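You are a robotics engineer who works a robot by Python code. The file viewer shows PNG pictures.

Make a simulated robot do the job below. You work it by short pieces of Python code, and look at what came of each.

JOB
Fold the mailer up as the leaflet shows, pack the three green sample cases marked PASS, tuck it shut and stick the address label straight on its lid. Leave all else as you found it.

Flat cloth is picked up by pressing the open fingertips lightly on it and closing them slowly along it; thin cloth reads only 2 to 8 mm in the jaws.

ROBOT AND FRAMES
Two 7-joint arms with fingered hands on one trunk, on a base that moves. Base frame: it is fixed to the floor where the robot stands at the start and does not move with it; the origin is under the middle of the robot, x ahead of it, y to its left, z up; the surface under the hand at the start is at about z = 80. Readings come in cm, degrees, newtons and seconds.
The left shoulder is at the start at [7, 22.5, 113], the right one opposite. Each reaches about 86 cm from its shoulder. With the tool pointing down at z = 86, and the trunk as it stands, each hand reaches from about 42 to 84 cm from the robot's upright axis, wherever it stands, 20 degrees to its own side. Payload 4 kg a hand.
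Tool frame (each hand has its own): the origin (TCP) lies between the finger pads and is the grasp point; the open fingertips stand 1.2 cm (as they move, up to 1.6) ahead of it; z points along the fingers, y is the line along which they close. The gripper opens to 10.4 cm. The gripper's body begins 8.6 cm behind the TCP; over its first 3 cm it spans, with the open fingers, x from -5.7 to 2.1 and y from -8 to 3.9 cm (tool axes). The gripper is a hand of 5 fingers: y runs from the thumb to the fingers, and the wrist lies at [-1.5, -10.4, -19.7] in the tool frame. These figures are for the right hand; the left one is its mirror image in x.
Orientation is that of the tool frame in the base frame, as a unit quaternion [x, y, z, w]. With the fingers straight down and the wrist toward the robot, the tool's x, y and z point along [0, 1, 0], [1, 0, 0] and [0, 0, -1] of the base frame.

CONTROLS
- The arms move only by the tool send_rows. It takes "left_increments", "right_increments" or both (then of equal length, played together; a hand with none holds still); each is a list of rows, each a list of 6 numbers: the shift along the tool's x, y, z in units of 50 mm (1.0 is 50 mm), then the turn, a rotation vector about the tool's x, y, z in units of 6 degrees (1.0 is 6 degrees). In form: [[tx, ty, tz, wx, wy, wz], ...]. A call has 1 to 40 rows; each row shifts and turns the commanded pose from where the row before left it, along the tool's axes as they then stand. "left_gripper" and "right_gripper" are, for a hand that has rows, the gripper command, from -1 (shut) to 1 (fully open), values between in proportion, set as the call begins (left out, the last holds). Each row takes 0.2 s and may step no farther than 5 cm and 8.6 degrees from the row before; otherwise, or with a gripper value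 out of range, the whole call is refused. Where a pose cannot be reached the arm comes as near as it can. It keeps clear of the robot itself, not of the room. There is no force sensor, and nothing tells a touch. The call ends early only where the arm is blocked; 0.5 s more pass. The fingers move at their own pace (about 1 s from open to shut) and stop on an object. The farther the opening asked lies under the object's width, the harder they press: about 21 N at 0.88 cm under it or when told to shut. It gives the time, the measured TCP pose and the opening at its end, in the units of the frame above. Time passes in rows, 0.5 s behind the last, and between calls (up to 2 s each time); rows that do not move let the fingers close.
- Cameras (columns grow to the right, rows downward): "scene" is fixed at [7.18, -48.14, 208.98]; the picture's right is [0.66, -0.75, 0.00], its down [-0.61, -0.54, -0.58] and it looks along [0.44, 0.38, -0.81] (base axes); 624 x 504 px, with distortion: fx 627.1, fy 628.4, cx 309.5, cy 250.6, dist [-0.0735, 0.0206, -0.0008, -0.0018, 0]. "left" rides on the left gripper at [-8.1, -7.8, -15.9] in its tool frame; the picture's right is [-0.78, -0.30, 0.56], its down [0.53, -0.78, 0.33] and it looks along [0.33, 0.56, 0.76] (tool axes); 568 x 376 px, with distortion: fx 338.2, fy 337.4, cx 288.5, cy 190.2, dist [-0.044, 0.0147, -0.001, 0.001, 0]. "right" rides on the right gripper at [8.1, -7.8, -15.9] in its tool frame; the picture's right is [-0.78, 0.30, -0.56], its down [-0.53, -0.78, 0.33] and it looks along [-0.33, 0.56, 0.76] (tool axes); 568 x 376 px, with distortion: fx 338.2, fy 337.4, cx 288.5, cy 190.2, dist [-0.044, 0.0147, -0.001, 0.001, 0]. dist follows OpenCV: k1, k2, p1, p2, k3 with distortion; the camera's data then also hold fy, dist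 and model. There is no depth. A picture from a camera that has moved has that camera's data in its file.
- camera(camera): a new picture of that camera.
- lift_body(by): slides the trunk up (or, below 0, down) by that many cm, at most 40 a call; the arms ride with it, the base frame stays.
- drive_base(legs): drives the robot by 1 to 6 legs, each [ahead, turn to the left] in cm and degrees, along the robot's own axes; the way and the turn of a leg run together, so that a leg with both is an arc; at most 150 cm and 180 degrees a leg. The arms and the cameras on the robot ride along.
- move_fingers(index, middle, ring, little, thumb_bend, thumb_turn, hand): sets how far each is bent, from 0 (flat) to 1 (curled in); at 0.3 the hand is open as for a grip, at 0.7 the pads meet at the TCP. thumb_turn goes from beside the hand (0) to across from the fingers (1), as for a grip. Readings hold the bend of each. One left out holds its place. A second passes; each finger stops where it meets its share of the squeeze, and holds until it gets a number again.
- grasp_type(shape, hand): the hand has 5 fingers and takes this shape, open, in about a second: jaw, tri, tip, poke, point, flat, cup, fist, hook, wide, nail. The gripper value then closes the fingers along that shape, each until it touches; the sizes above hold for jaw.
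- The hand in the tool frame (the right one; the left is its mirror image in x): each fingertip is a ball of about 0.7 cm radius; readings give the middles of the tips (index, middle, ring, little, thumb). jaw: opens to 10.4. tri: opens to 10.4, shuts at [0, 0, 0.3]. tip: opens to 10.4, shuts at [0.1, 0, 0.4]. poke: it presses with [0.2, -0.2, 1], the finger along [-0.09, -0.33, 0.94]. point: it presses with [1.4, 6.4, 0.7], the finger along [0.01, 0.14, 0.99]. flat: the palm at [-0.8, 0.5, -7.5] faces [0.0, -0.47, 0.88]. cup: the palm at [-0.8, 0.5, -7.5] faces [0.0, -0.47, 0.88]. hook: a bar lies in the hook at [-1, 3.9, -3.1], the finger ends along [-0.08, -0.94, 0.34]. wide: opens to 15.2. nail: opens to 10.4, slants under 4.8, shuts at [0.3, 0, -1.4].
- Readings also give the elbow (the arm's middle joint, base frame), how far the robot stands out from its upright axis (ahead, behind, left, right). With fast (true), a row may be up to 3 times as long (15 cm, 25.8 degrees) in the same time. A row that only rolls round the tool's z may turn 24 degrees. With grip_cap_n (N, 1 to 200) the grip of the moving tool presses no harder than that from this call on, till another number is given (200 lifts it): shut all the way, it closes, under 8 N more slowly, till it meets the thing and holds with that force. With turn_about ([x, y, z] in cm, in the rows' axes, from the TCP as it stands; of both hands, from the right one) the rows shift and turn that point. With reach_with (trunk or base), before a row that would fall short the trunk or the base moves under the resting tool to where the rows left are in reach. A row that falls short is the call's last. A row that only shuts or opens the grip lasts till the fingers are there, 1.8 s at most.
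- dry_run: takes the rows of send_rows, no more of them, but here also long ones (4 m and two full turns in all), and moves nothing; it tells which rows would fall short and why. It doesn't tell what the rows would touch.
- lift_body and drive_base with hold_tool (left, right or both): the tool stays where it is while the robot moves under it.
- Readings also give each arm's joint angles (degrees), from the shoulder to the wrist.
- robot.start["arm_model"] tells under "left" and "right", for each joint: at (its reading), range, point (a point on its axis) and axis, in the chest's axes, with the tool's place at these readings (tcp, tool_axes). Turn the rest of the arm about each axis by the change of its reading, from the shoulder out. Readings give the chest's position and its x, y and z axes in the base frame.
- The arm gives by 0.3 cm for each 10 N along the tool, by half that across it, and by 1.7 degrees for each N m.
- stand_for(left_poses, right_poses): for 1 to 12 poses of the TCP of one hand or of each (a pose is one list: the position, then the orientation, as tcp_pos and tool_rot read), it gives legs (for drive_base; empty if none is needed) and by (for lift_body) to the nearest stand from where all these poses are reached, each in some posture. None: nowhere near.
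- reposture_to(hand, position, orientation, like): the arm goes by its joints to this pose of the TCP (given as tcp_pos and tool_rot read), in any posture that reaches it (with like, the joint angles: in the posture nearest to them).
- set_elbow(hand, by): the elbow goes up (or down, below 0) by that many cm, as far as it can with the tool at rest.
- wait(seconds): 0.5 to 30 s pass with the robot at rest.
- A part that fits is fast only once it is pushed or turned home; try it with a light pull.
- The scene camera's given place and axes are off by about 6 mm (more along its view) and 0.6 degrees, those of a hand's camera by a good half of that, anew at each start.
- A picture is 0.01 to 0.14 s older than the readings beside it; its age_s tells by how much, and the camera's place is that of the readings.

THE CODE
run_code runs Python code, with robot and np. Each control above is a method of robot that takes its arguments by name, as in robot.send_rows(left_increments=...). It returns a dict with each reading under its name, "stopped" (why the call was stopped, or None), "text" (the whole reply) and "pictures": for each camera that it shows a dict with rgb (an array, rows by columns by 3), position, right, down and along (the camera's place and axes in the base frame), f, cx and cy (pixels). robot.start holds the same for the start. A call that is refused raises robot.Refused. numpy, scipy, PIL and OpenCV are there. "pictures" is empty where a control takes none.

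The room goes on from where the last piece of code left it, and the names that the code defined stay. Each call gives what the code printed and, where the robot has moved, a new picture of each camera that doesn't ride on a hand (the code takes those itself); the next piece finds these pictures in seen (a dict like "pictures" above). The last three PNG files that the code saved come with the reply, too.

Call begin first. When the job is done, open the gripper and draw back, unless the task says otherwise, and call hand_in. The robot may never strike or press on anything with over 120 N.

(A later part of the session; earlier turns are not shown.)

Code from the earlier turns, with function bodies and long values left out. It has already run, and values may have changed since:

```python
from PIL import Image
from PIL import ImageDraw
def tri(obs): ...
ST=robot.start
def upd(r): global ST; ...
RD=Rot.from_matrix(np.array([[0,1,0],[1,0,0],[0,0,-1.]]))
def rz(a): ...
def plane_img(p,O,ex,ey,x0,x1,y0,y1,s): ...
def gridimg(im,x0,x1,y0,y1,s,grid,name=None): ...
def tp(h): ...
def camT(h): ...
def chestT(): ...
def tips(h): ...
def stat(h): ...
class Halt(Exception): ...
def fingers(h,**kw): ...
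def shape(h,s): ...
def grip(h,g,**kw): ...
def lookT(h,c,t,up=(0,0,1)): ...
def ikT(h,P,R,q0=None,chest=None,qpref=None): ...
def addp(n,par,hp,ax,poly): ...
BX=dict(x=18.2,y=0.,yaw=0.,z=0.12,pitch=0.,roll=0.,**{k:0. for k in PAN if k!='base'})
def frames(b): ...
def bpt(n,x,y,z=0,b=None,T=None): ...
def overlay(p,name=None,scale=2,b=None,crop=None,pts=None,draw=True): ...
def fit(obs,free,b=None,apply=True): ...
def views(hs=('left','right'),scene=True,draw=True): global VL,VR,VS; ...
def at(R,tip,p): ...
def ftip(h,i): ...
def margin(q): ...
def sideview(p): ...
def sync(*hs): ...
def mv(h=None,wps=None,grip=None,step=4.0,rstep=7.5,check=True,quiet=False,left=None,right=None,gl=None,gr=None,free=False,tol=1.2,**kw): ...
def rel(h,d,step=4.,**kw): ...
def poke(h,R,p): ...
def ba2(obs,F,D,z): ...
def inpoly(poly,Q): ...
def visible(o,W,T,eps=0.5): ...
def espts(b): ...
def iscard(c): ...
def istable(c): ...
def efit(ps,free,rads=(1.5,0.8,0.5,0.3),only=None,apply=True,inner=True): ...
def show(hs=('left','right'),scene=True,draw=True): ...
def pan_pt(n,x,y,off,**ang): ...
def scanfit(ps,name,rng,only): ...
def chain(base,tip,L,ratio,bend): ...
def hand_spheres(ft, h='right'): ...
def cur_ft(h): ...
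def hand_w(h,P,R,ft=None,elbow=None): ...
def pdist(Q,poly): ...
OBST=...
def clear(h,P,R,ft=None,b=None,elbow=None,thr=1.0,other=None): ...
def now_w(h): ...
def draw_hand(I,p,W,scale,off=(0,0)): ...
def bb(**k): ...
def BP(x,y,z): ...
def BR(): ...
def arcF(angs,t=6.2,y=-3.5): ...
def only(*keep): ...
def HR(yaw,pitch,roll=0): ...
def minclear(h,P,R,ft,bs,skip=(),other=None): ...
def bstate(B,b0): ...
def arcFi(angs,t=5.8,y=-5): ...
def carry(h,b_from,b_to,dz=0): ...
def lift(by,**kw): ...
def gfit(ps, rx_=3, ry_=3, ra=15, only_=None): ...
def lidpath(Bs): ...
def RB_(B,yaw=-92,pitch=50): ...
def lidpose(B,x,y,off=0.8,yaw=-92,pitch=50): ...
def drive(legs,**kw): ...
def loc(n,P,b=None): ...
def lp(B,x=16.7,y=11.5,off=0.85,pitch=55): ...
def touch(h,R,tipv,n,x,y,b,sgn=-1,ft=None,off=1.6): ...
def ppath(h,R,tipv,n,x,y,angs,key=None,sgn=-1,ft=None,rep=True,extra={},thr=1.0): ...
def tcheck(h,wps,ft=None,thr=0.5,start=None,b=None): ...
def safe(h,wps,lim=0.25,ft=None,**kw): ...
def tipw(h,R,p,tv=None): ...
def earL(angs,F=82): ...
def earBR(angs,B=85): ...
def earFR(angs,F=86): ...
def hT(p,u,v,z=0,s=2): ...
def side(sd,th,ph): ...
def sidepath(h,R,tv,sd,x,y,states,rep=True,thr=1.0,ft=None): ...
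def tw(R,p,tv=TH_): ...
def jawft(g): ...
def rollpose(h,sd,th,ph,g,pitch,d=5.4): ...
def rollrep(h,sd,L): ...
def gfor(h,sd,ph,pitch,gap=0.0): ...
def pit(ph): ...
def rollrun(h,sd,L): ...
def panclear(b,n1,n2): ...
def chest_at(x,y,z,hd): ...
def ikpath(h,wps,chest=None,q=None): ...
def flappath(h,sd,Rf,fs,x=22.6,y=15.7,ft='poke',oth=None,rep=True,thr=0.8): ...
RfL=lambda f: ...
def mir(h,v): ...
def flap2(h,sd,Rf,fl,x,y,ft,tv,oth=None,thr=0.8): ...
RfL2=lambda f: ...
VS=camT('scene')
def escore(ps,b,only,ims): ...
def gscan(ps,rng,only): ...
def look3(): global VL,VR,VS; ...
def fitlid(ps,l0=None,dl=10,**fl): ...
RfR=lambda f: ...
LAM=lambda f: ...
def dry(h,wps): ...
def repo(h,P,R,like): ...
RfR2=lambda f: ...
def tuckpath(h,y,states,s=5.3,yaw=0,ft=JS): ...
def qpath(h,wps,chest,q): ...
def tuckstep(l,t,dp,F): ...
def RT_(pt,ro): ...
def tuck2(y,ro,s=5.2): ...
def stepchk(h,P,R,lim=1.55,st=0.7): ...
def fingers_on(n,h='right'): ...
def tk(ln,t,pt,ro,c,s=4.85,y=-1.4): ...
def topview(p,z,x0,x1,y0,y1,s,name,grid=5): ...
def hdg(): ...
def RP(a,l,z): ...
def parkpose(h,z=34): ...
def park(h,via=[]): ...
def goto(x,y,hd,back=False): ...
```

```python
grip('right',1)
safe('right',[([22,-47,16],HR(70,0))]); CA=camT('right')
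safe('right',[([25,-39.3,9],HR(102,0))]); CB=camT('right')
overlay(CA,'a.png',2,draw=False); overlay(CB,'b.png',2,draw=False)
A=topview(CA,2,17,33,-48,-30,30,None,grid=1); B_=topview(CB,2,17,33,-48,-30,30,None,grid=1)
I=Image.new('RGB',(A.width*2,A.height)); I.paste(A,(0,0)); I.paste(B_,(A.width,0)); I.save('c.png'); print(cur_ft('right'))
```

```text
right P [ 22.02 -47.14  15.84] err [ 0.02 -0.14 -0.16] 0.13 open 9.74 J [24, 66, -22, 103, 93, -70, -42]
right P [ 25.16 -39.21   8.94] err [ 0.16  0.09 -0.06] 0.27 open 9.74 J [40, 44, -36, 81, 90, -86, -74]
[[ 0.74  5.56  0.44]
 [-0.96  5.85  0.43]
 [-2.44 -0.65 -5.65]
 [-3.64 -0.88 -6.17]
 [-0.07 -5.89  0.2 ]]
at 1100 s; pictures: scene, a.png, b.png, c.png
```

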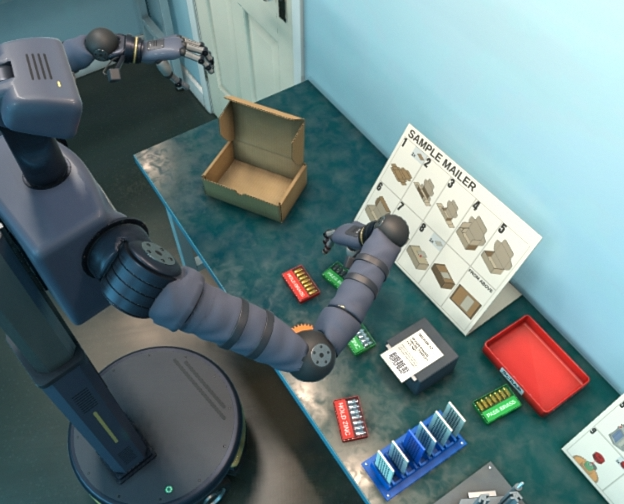

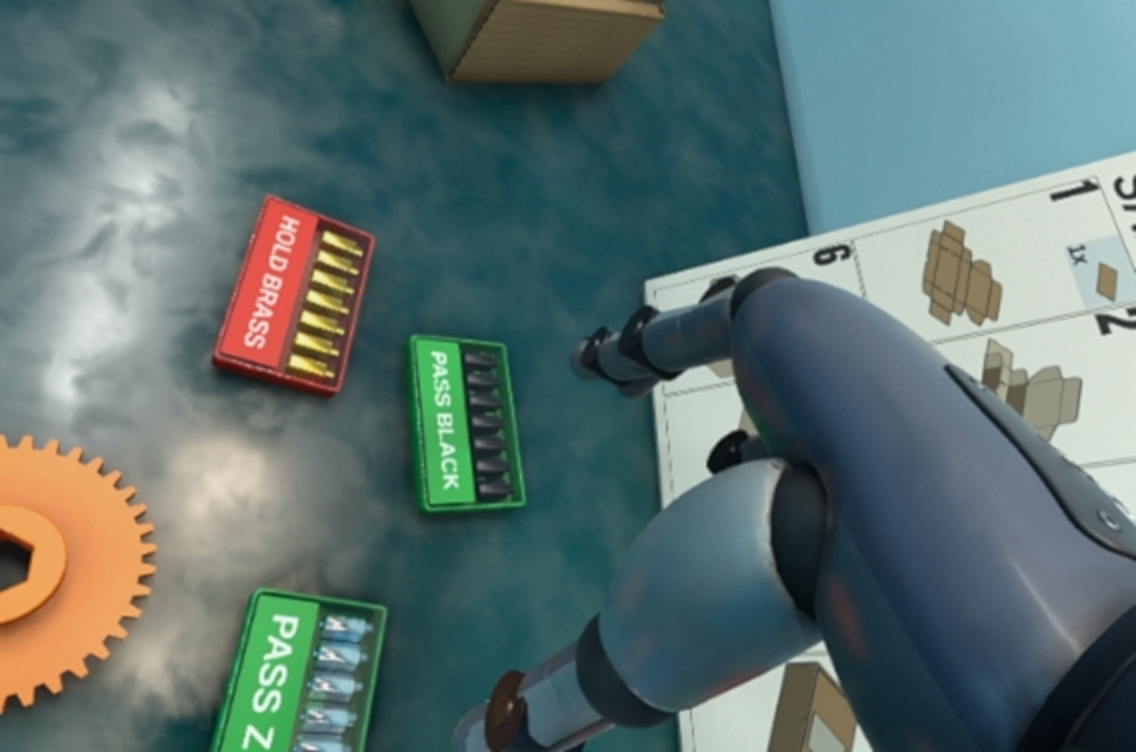

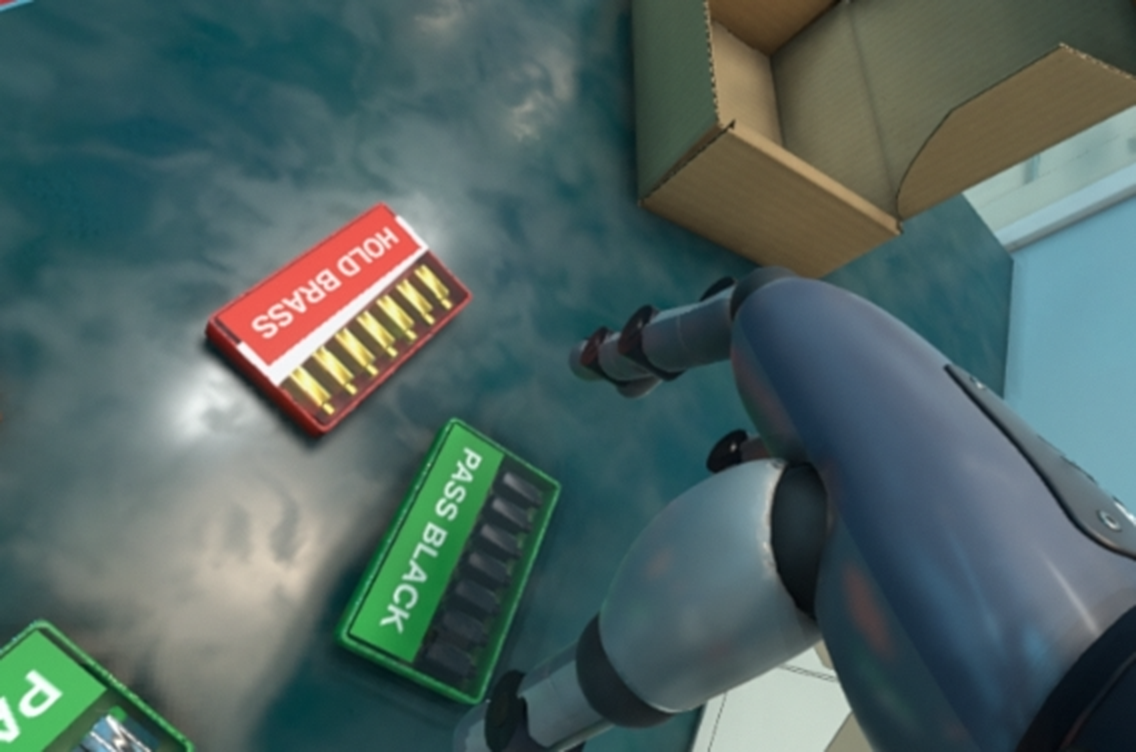

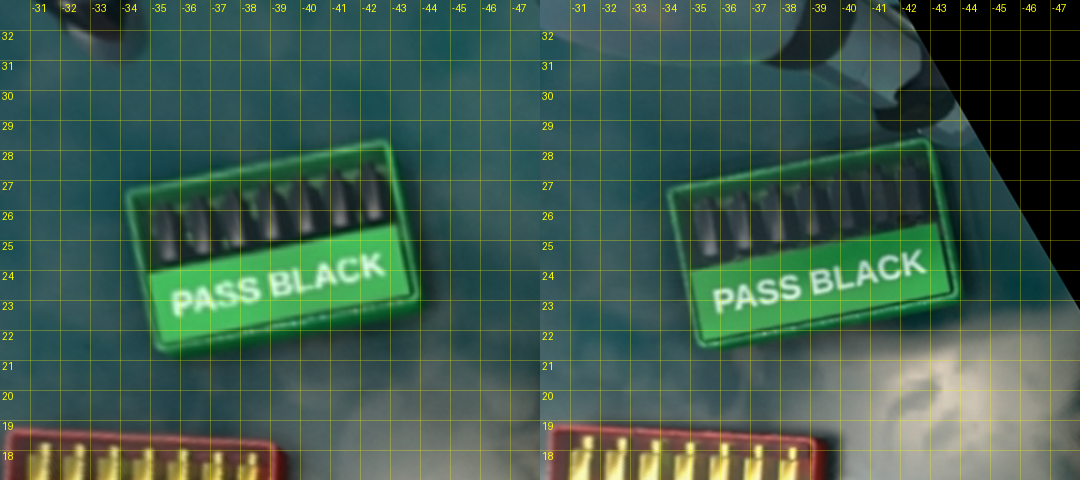

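```python
del OBST['black']
Rg=HR(100.6,0); Pg=np.array([24.9,-39.1,1.5])
safe('right',[(Pg+[0,0,3.2],Rg)])
CC=camT('right'); overlay(CC,'a.png',2,draw=False)
print(tcheck('right',[(Pg,Rg)],thr=1.5))
mv('right',[(Pg,Rg,1.0)])
grip('right',-1,grip_cap_n=15); upd(robot.wait(seconds=1))
print(ST['right_opening'],cur_ft('right'),tp('right')[0]-Pg)
mv('right',[(Pg+[0,0,2],Rg,1.0),(Pg+[0,0,9],Rg,2.5)])
print(ST['right_opening']); VR=camT('right'); overlay(VR,'r.png',2,draw=False)
```

```text
right P [ 24.79 -39.19   4.77] err [-0.11 -0.09  0.07] 0.19 open 9.74 J [36, 42, -37, 78, 88, -82, -77]
{'idxT/table': (0.36, 0, 1.0), 'midT/table': (0.37, 0, 1.0), 'thbT/table': (0.58, 0, 1.0)}
right P [ 24.96 -38.99   1.59] err [0.06 0.11 0.09] 0.25 open 9.74 J [35, 40, -37, 74, 87, -80, -80]
8.69 [[ 0.92  5.2   0.34]
 [-0.91  5.16  0.4 ]
 [-2.58 -0.48 -6.52]
 [-3.72 -0.59 -7.  ]
 [ 0.04 -4.93  0.27]] [0.08076742 0.08415729 0.11      ]
right P [ 24.95 -39.19  10.6 ] err [ 0.05 -0.09  0.1 ] 0.45 open 8.69 J [40, 44, -35, 84, 90, -87, -70]
8.69
at 1110 s; pictures: scene, a.png, r.png
```

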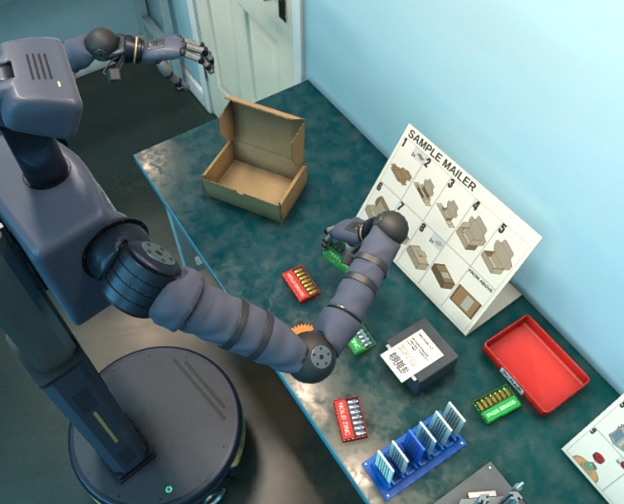

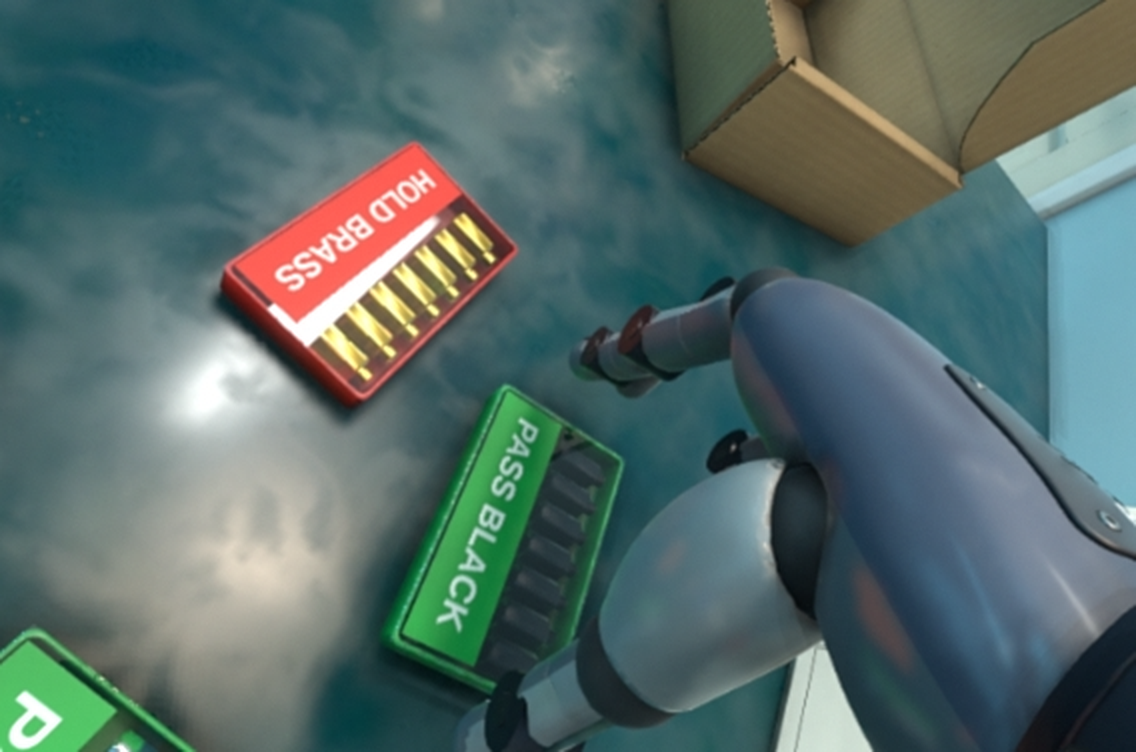

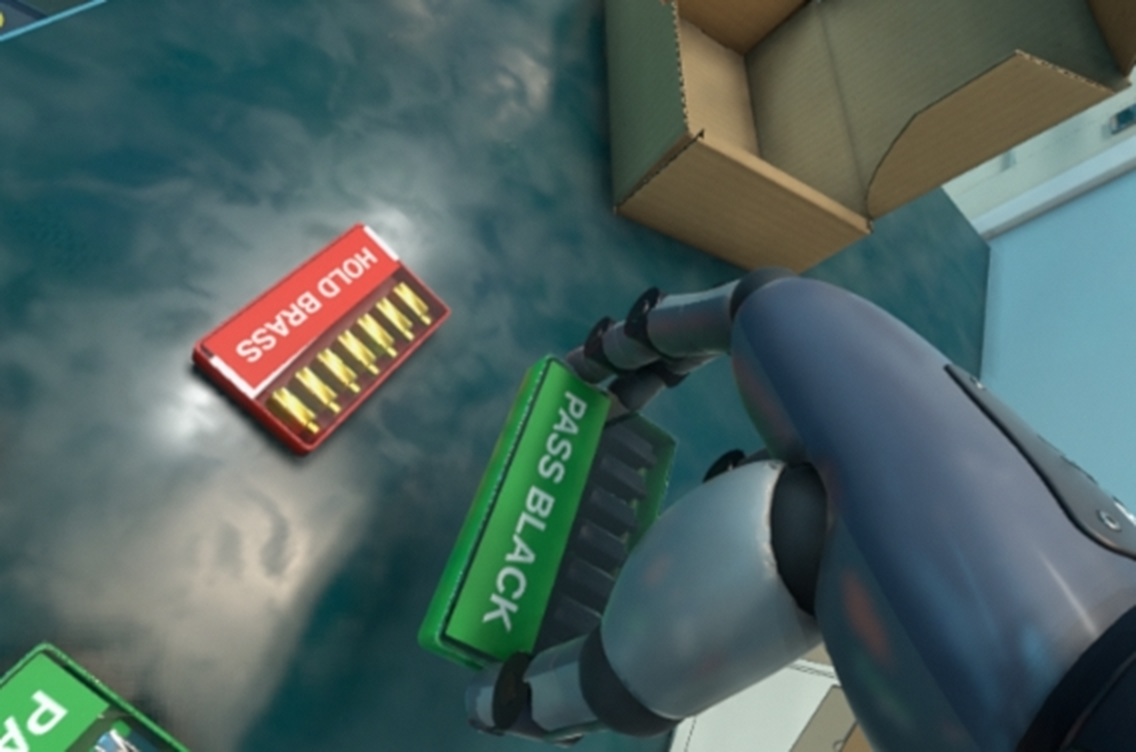

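```python
Rp=BR()*RD
ftc=cur_ft('right').copy()
for y in (5.9,0.1,-5.7):
    for x in (-0.6,-0.2,0.2):
        w={}
        for z in np.arange(1.8,12,1.0):
            for k,v in clear('right',BP(x,y,z),Rp,np.array([[0.8,5.65,0.44],[-0.96,5.65,0.43],[-2.44,-0.65,-5.65],[-3.64,-0.88,-6.17],[0,-5.6,0.2]]),thr=1.2).items():
                if 'base' not in k and 'table' not in k and (k not in w or v<w[k][0]): w[k]=(v,round(float(z)))
        print(y,x,dict(sorted(w.items(),key=lambda t:t[1])))
W=[([18,-30,13],HR(70,0)),(BP(-9,-4,13),BR()*HR(10,0)),(BP(-1,5.9,11.5),Rp)]
print(dry('right',W)); safe('right',W,step=3)
look3(); efit([VS,VR],['x','y','yaw','F','B'],rads=(0.6,0.4,0.3)); views(hs=('right',))
```

```text
5.9 -0.6 {'thbT/F': (0.51, 2), 'mid/B': (0.95, 2), 'midT/B': (0.97, 2), 'thb/F': (1.15, 2)}
5.9 -0.2 {'mid/B': (0.55, 2), 'midT/B': (0.57, 2), 'thbT/F': (0.91, 2), 'mid/lid': (0.93, 4), 'midT/lid': (1.0, 7)}
5.9 0.2 {'mid/B': (0.15, 2), 'midT/B': (0.17, 2), 'mid/lid': (0.53, 4), 'midT/lid': (0.6, 7), 'idxT/B': (0.85, 2), 'idx/B': (0.86, 2)}
0.1 -0.6 {'thbT/F': (0.51, 2), 'mid/B': (0.95, 2), 'midT/B': (0.97, 2), 'thb/F': (1.15, 2)}
0.1 -0.2 {'mid/B': (0.55, 2), 'midT/B': (0.57, 2), 'thbT/F': (0.91, 2), 'mid/lid': (0.93, 4), 'midT/lid': (1.0, 7)}
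0.1 0.2 {'mid/B': (0.15, 2), 'midT/B': (0.17, 2), 'mid/lid': (0.53, 4), 'midT/lid': (0.6, 7), 'idxT/B': (0.85, 2), 'idx/B': (0.86, 2)}
-5.7 -0.6 {'lit/fR': (-0.04, 8), 'lit/sR': (0.32, 2), 'lit/iR': (0.32, 2), 'palm/fR': (0.41, 5), 'thbT/F': (0.51, 2), 'rng/fR': (0.66, 6), 'lit/eBR': (0.82, 2), 'litT/sR': (0.87, 2), 'litT/iR': (0.87, 2), 'mid/B': (0.95, 2), 'lit/oR': (0.95, 2), 'midT/B': (0.97, 2), 'thb/F': (1.15, 2)}
-5.7 -0.2 {'lit/fR': (-0.39, 8), 'palm/fR': (0.01, 5), 'lit/sR': (0.32, 2), 'lit/iR': (0.32, 2), 'mid/B': (0.55, 2), 'midT/B': (0.57, 2), 'rng/fR': (0.67, 9), 'lit/eBR': (0.81, 2), 'litT/sR': (0.87, 2), 'litT/iR': (0.87, 2), 'thbT/F': (0.91, 2), 'mid/lid': (0.93, 4), 'lit/oR': (0.95, 2), 'midT/lid': (1.0, 7)}
-5.7 0.2 {'lit/fR': (-0.77, 6), 'palm/fR': (-0.39, 5), 'mid/B': (0.15, 2), 'midT/B': (0.17, 2), 'lit/sR': (0.32, 2), 'lit/iR': (0.32, 2), 'mid/lid': (0.53, 4), 'midT/lid': (0.6, 7), 'rng/fR': (0.69, 9), 'lit/eBR': (0.76, 2), 'idxT/B': (0.85, 2), 'idx/B': (0.86, 2), 'litT/sR': (0.87, 2), 'litT/iR': (0.87, 2), 'lit/oR': (0.95, 2)}
every row is in reach
right P [18.92  3.37 11.52] err [0.22 0.12 0.02] 0.17 open 8.82 J [51, -7, -68, 80, 18, -80, 49]
{'x': 22.47, 'y': -1.3, 'yaw': 32.12, 'F': 86.2, 'B': 84.01} n [301, 208] med 0.5
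at 1113 s; pictures: scene, s.png, r.png
```

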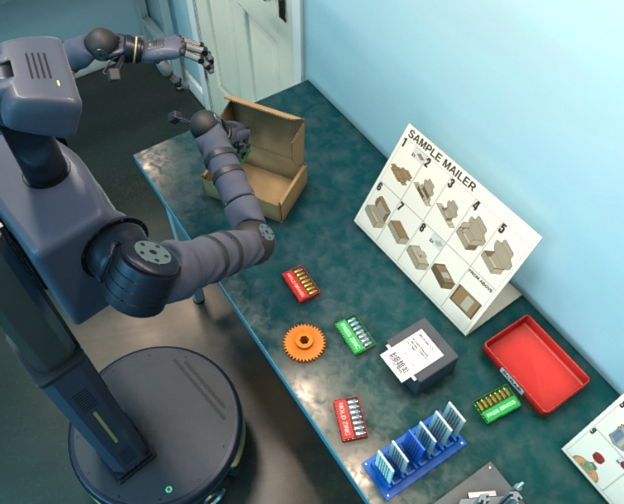

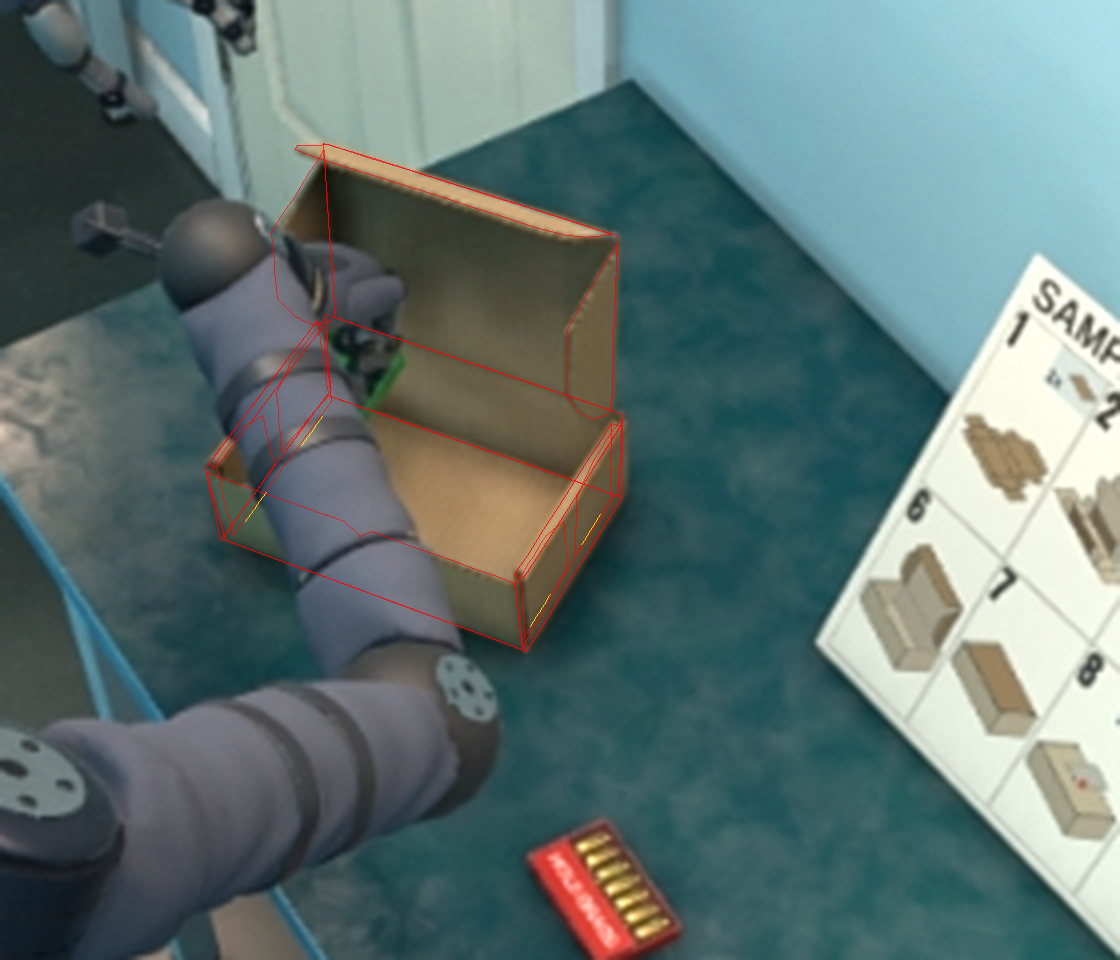

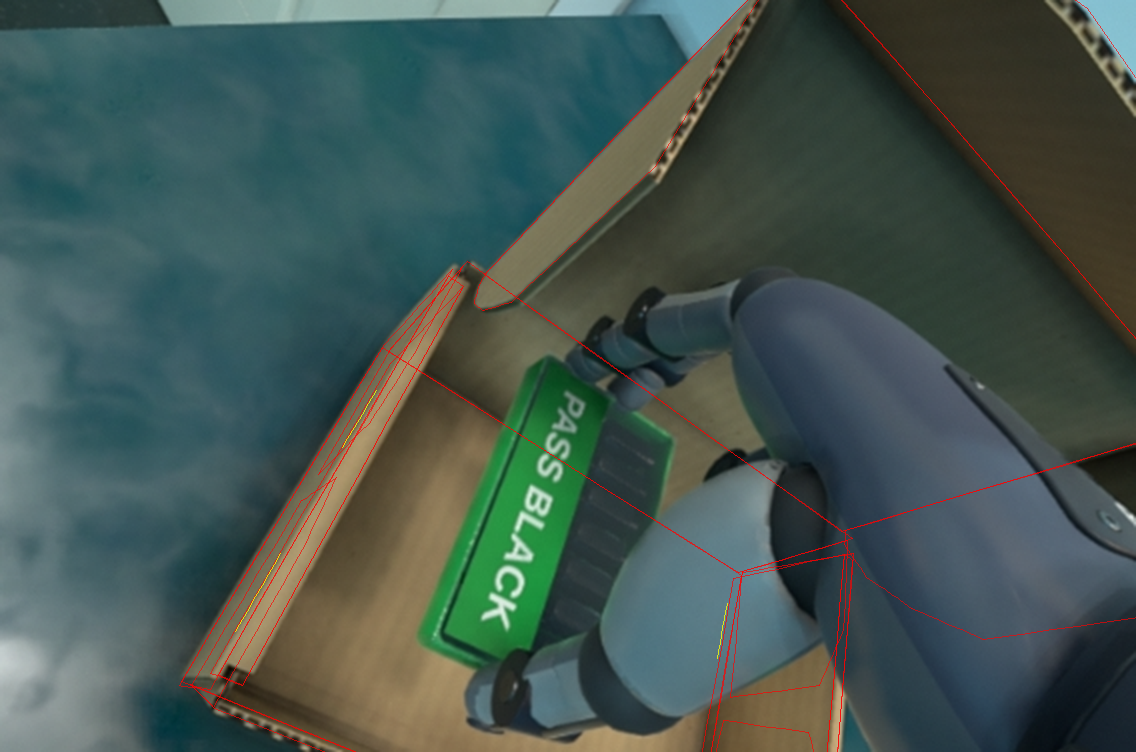

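```python
Rp=BR()*RD
def place(x,y,z=1.72,g=0.93):
    safe('right',[(BP(x-0.1,y,9),Rp),(BP(x,y,3.5),Rp,2)])
    mv('right',[(BP(x,y,z),Rp,0.6)])
    grip('right',g); upd(robot.wait(seconds=1)); print(cur_ft('right')[[0,1,4]])
    mv('right',[(BP(x,y,4.5),Rp,1.0),(BP(x-0.7,y,12),Rp)],free=True)
place(-0.3,6.3)
look3(); views(hs=('right',))
```

```text
right P [19.12  3.87  3.58] err [ 0.26 -0.    0.08] 0.41 open 8.82 J [56, -6, -85, 71, 23, -65, 61]
right P [18.87  3.85  1.9 ] err [ 0.   -0.03  0.18] 0.48 open 8.81 J [54, -6, -86, 69, 22, -64, 61]
[[ 0.79  5.68  0.3 ]
 [-0.98  5.72  0.38]
 [ 0.01 -5.72  0.29]]
right P [18.2   3.54 12.02] err [-0.07  0.03  0.02] 0.43 open 10.02 J [68, -3, -87, 82, 34, -74, 66]
at 1120 s; pictures: scene, s.png, r.png
```

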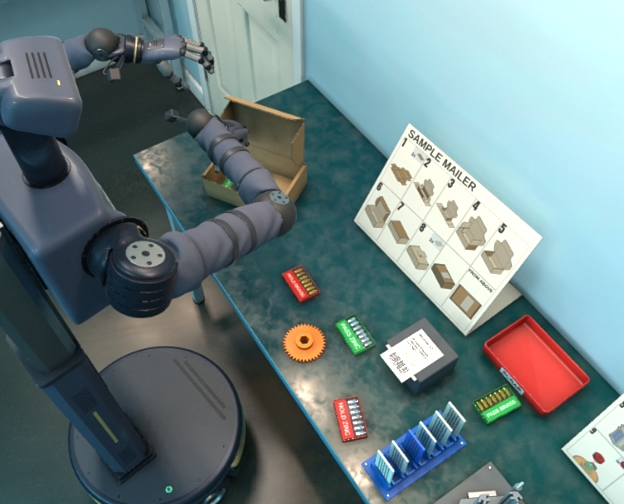

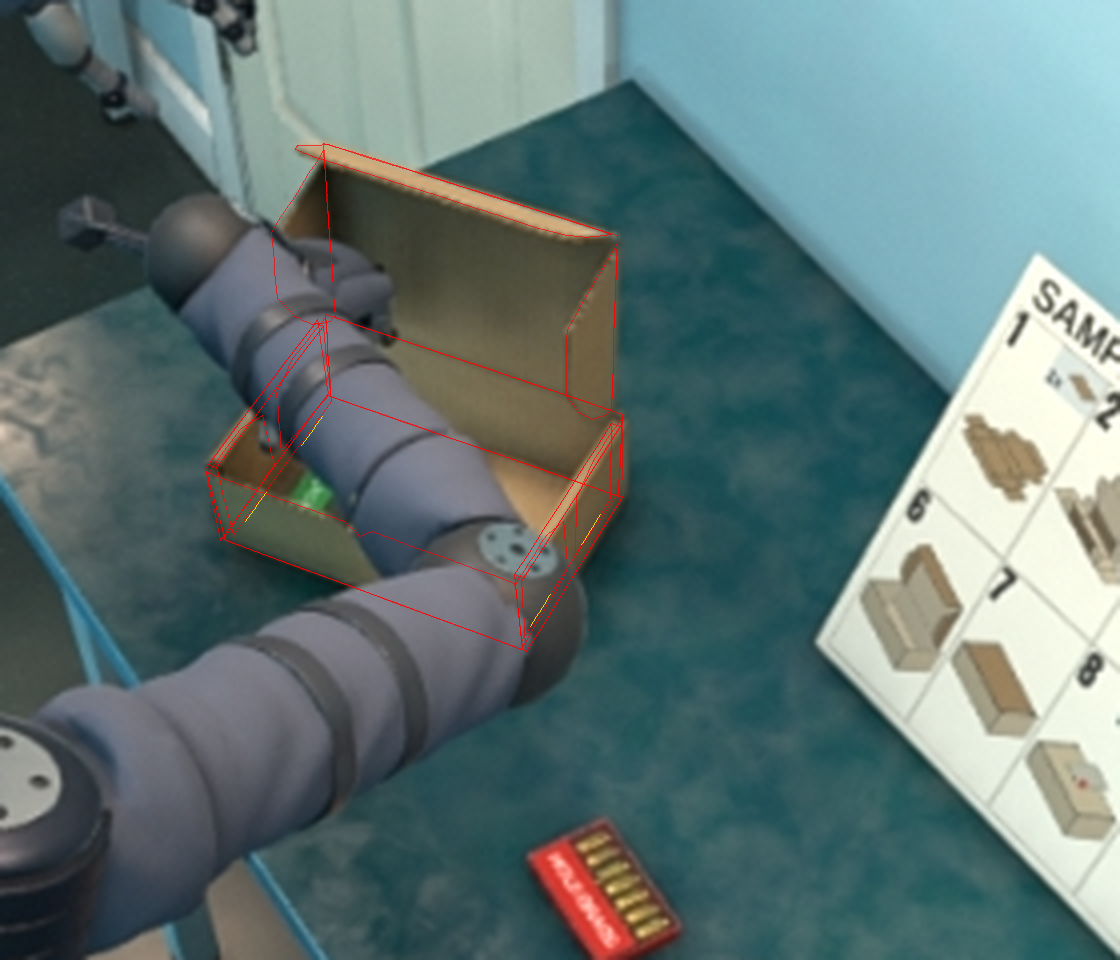

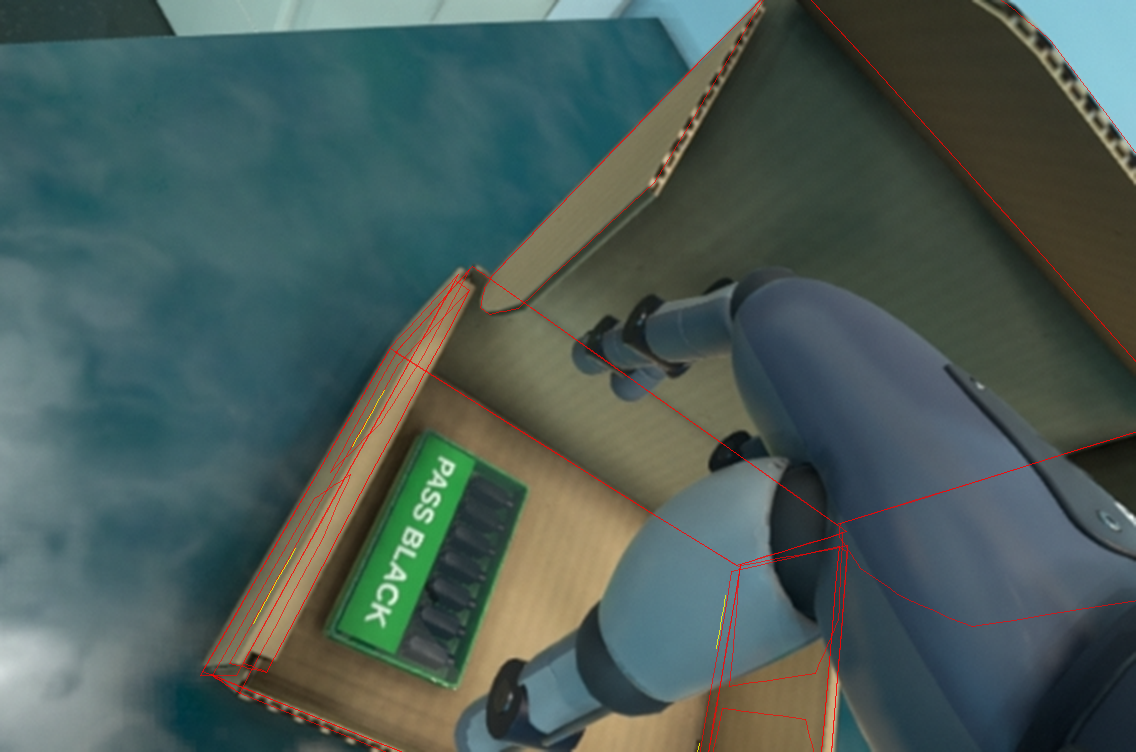

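```python
def boxview(p,z,name,s=40):
    R=BR(); im=plane_img(p,BP(0,0,z),R.apply([1,0,0]),R.apply([0,1,0]),-9,9,-13,13,s); return gridimg(im,-9,9,-13,13,s,1,name)
boxview(VR,2.2,'c.png')
safe('right',[(BP(-7,2,14),BR()*HR(5,0)),([16,-35,16],HR(35,0)),([20,-60,17],HR(40,0))]); CA=camT('right')
safe('right',[([19,-53,13],HR(0,0))]); CB=camT('right')
overlay(CA,'a.png',2,draw=False); overlay(CB,'b.png',2,draw=False)
```

```text
right P [ 19.9  -60.24  16.88] err [-0.1  -0.24 -0.12] 0.17 open 10.02 J [65, 97, -81, 106, 108, -40, -32]
right P [ 18.93 -52.84  13.25] err [-0.07  0.16  0.25] 0.35 open 10.02 J [59, 89, -82, 127, 40, -52, 66]
at 1126 s; pictures: scene, c.png, a.png, b.png
```

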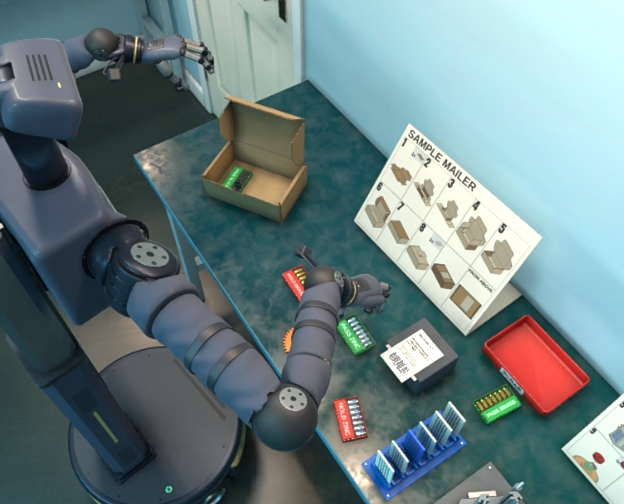

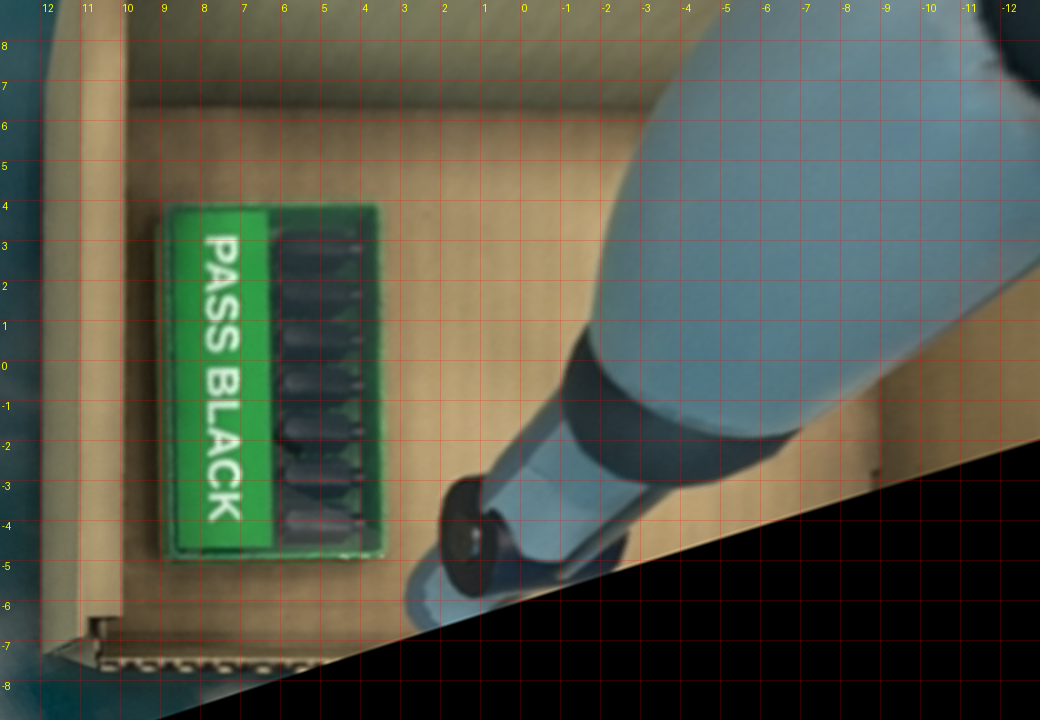

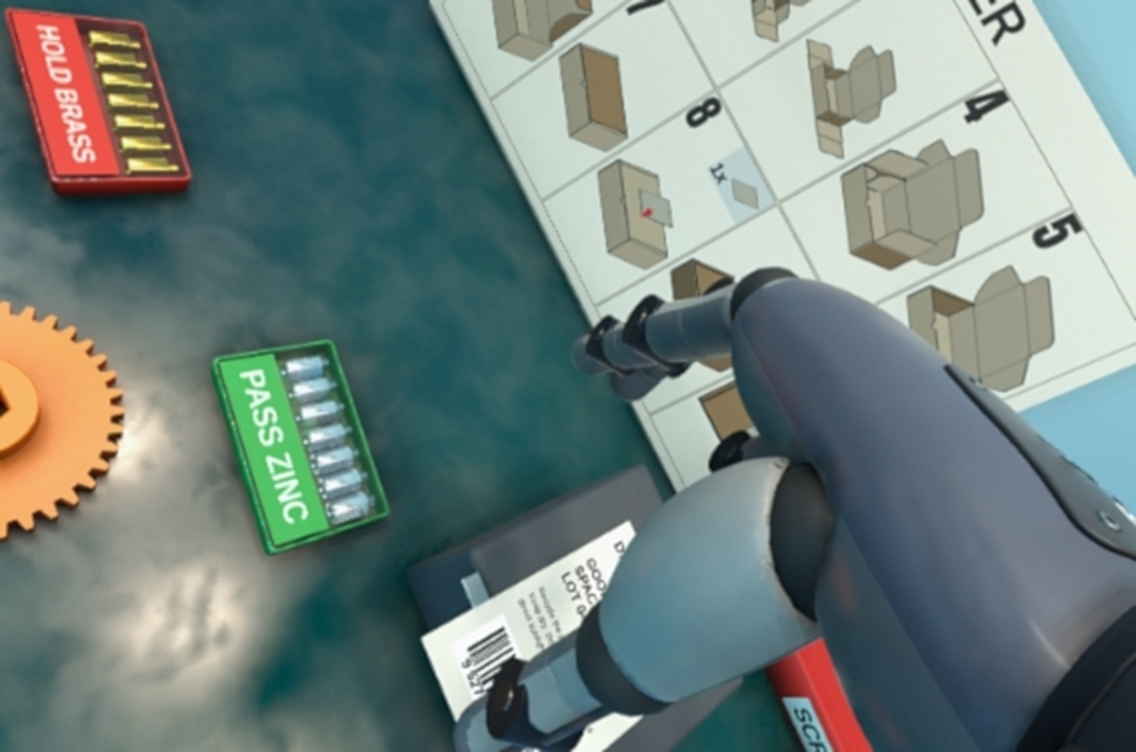

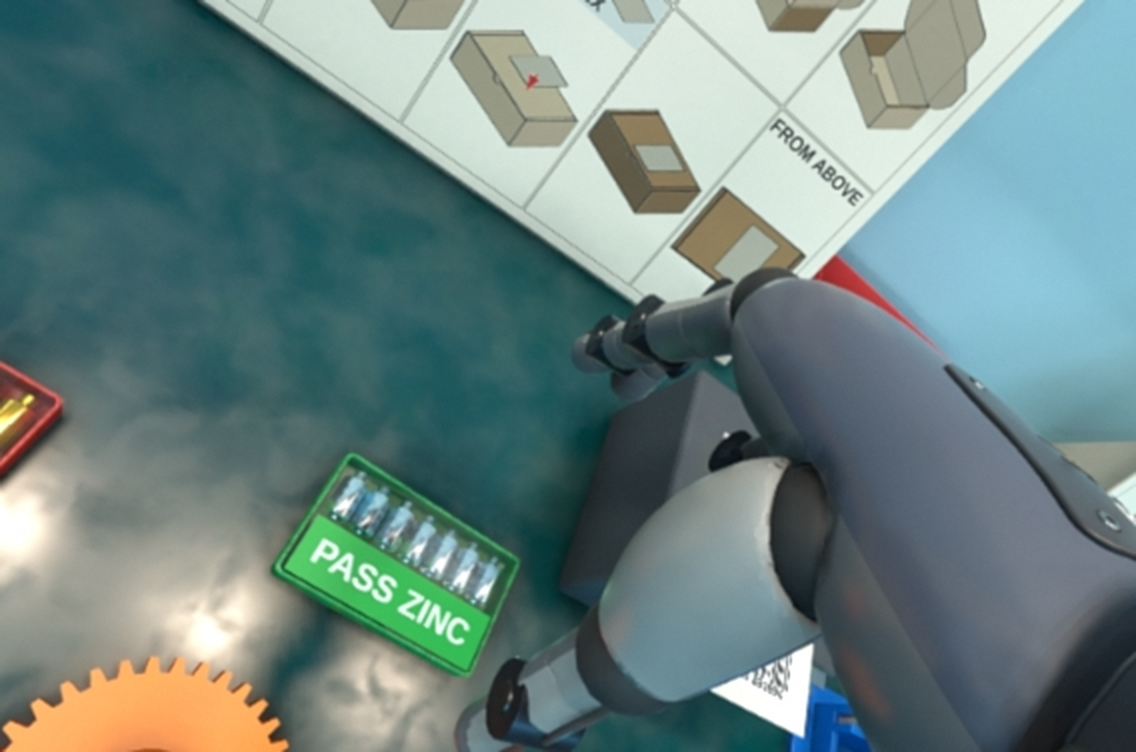

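```python
def t2(*o): 
    X,r=tri([(p,u/s-.5,v/s-.5) for p,u,v,s in o]); return X.round(2),r
for a,b in zip([(213,358),(331,340),(388,513),(270,553)],[(274,570),(352,454),(521,557),(471,676)]): print(t2((CA,*a,2),(CB,*b,2)),hT(CA,*a,2).round(2),hT(CB,*b,2).round(2))
print('disp base',t2((CA,408,570,2),(CB,562,588,2)),hT(CA,408,570,0),'top far',t2((CA,643,464,2),(CB,702,368,2)))
VS=camT('scene'); overlay(VS,'a.png',8,crop=(370,305,470,405),draw=False)
```

```text
(array([ 16.57, -48.12,   1.42]), [0.0, 0.0]) [ 16.43 -48.32   2.  ] [ 16.47 -48.05   2.  ]
(array([ 21.98, -48.53,   1.49]), [0.01, 0.01]) [ 21.75 -48.7    2.  ] [ 21.79 -48.46   2.  ]
(array([ 21.55, -57.48,   1.3 ]), [0.14, 0.14]) [ 21.12 -57.51   2.  ] [ 21.44 -57.19   2.  ]
(array([ 16.  , -57.15,   1.44]), [0.12, 0.12]) [ 15.76 -57.17   2.  ] [ 16.02 -56.93   2.  ]
disp base (array([ 21.48, -60.34,   0.77]), [0.03, 0.03]) [ 21.75411914 -60.37836942   0.        ] top far (array([ 32.23, -60.38,   7.37]), [0.07, 0.07])
at 1126 s; pictures: a.png
```

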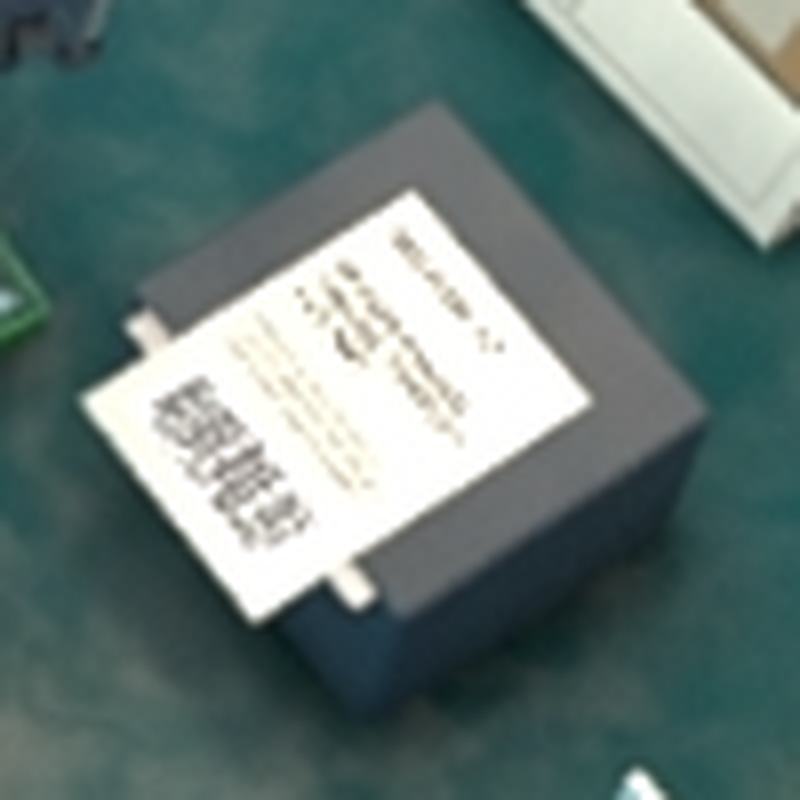

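```python
del OBST['zinc']; OBST.update(disp=([21.3,-72.5,0],[33,-60.2,8.2]),label=([17.6,-70,7],[22,-61.7,8.6]))
Rg=HR(86.8,0); Pg=np.array([18.95,-52.7,1.35])
grip('right',0.97)
W=[([19,-51,12],HR(45,0)),(Pg+[0,0.5,10],Rg),(Pg+[0,0,3.2],Rg,2.5)]
print(dry('right',W),tcheck('right',W+[(Pg,Rg)],thr=2.0))
safe('right',W); stat('right')
CC=camT('right'); overlay(CC,'a.png',2,draw=False); topview(CC,1.7,12,26,-61,-44,40,'c.png',grid=1)
```

```text
every row is in reach {'midT/table': (0.25, 3, 1.0), 'idxT/table': (0.35, 3, 1.0), 'thbT/table': (0.49, 3, 1.0), 'mid/table': (1.81, 3, 1.0), 'idx/table': (1.91, 3, 1.0)}
right P [ 18.92 -52.72   4.6 ] err [-0.03 -0.02  0.05] 0.26 open 10.0 J [56, 75, -84, 89, 123, -53, -85]
right P [ 18.92 -52.72   4.6 ] open 10.0 bend [0.31, 0.31, 0.95, 0.96, 0.32, 0.97] J [56, 75, -84, 89, 123, -53, -85]
at 1130 s; pictures: scene, a.png, c.png
```

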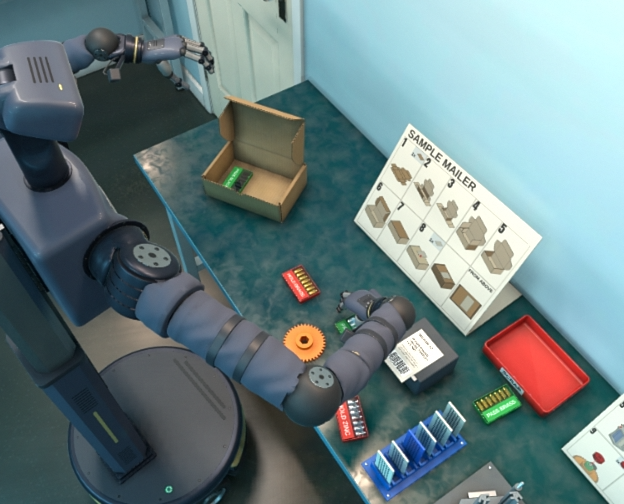

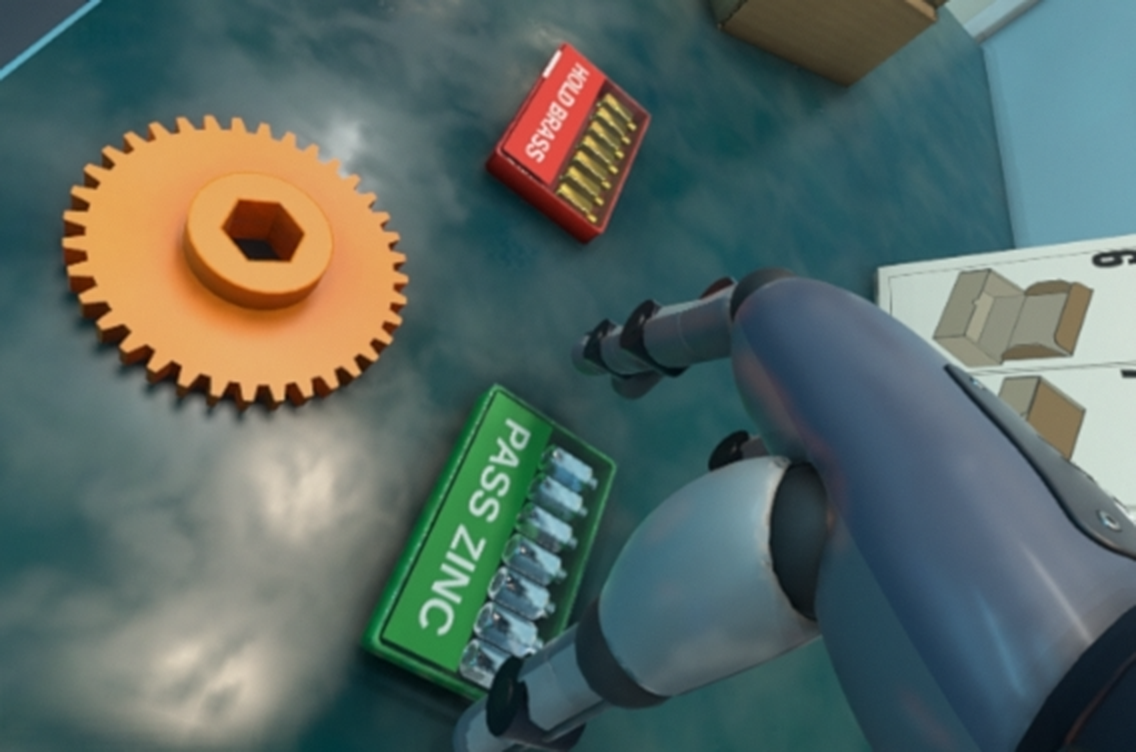

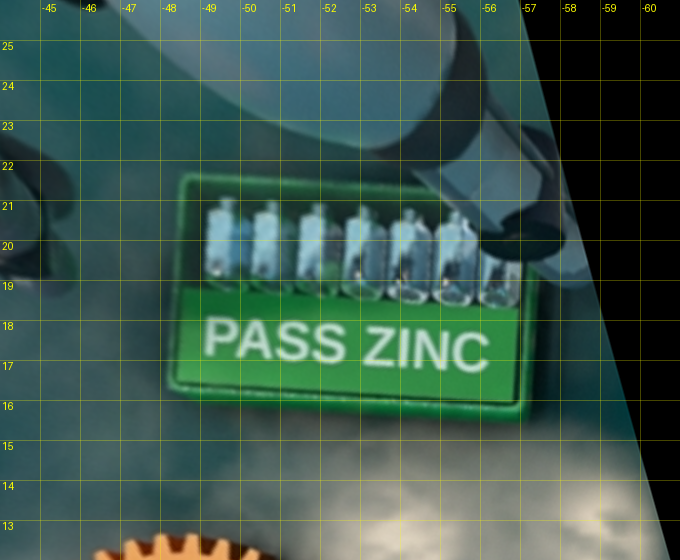

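```python
Pg=np.array([18.8,-52.8,1.35])
mv('right',[(Pg+[0,0,2],Rg,1.0),(Pg,Rg,1.0)])
grip('right',-1,grip_cap_n=15); upd(robot.wait(seconds=1))
print(ST['right_opening'],cur_ft('right')[[0,1,4]],tp('right')[0]-Pg); zg=tp('right')[0][2]
mv('right',[(Pg+[0,0,2],Rg,1.0),(Pg+[0,0.7,10],Rg,2.5)])
W=[([18,-30,13],HR(65,0)),(BP(-9,-4,13),BR()*HR(10,0)),(BP(-1,0.5,11.5),Rp)]
print(dry('right',W)); safe('right',W,step=3)
look3(); efit([VS,VR],['x','y','yaw'],rads=(0.5,0.3)); views(hs=('right',)); boxview(VR,1.9,'c.png')
```

```text
right P [ 18.77 -52.91   1.31] err [-0.03 -0.11 -0.04] 0.28 open 10.0 J [53, 73, -84, 86, 124, -51, -89]
9.37 [[ 0.77  5.2   0.55]
 [-0.95  4.93  0.35]
 [-0.02 -5.38  0.26]] [-0.06847086 -0.09206413  0.03      ]
right P [ 18.77 -52.17  11.25] err [-0.03 -0.07 -0.1 ] 0.28 open 9.37 J [60, 80, -78, 96, 120, -60, -77]
every row is in reach
right P [21.26 -1.37 11.15] err [-0.1   0.04 -0.35] 0.41 open 9.48 J [64, 5, -82, 86, 33, -73, 59]
{'x': 22.55, 'y': -1.41, 'yaw': 31.84} n [260, 189] med 0.53
at 1139 s; pictures: scene, s.png, r.png, c.png
```

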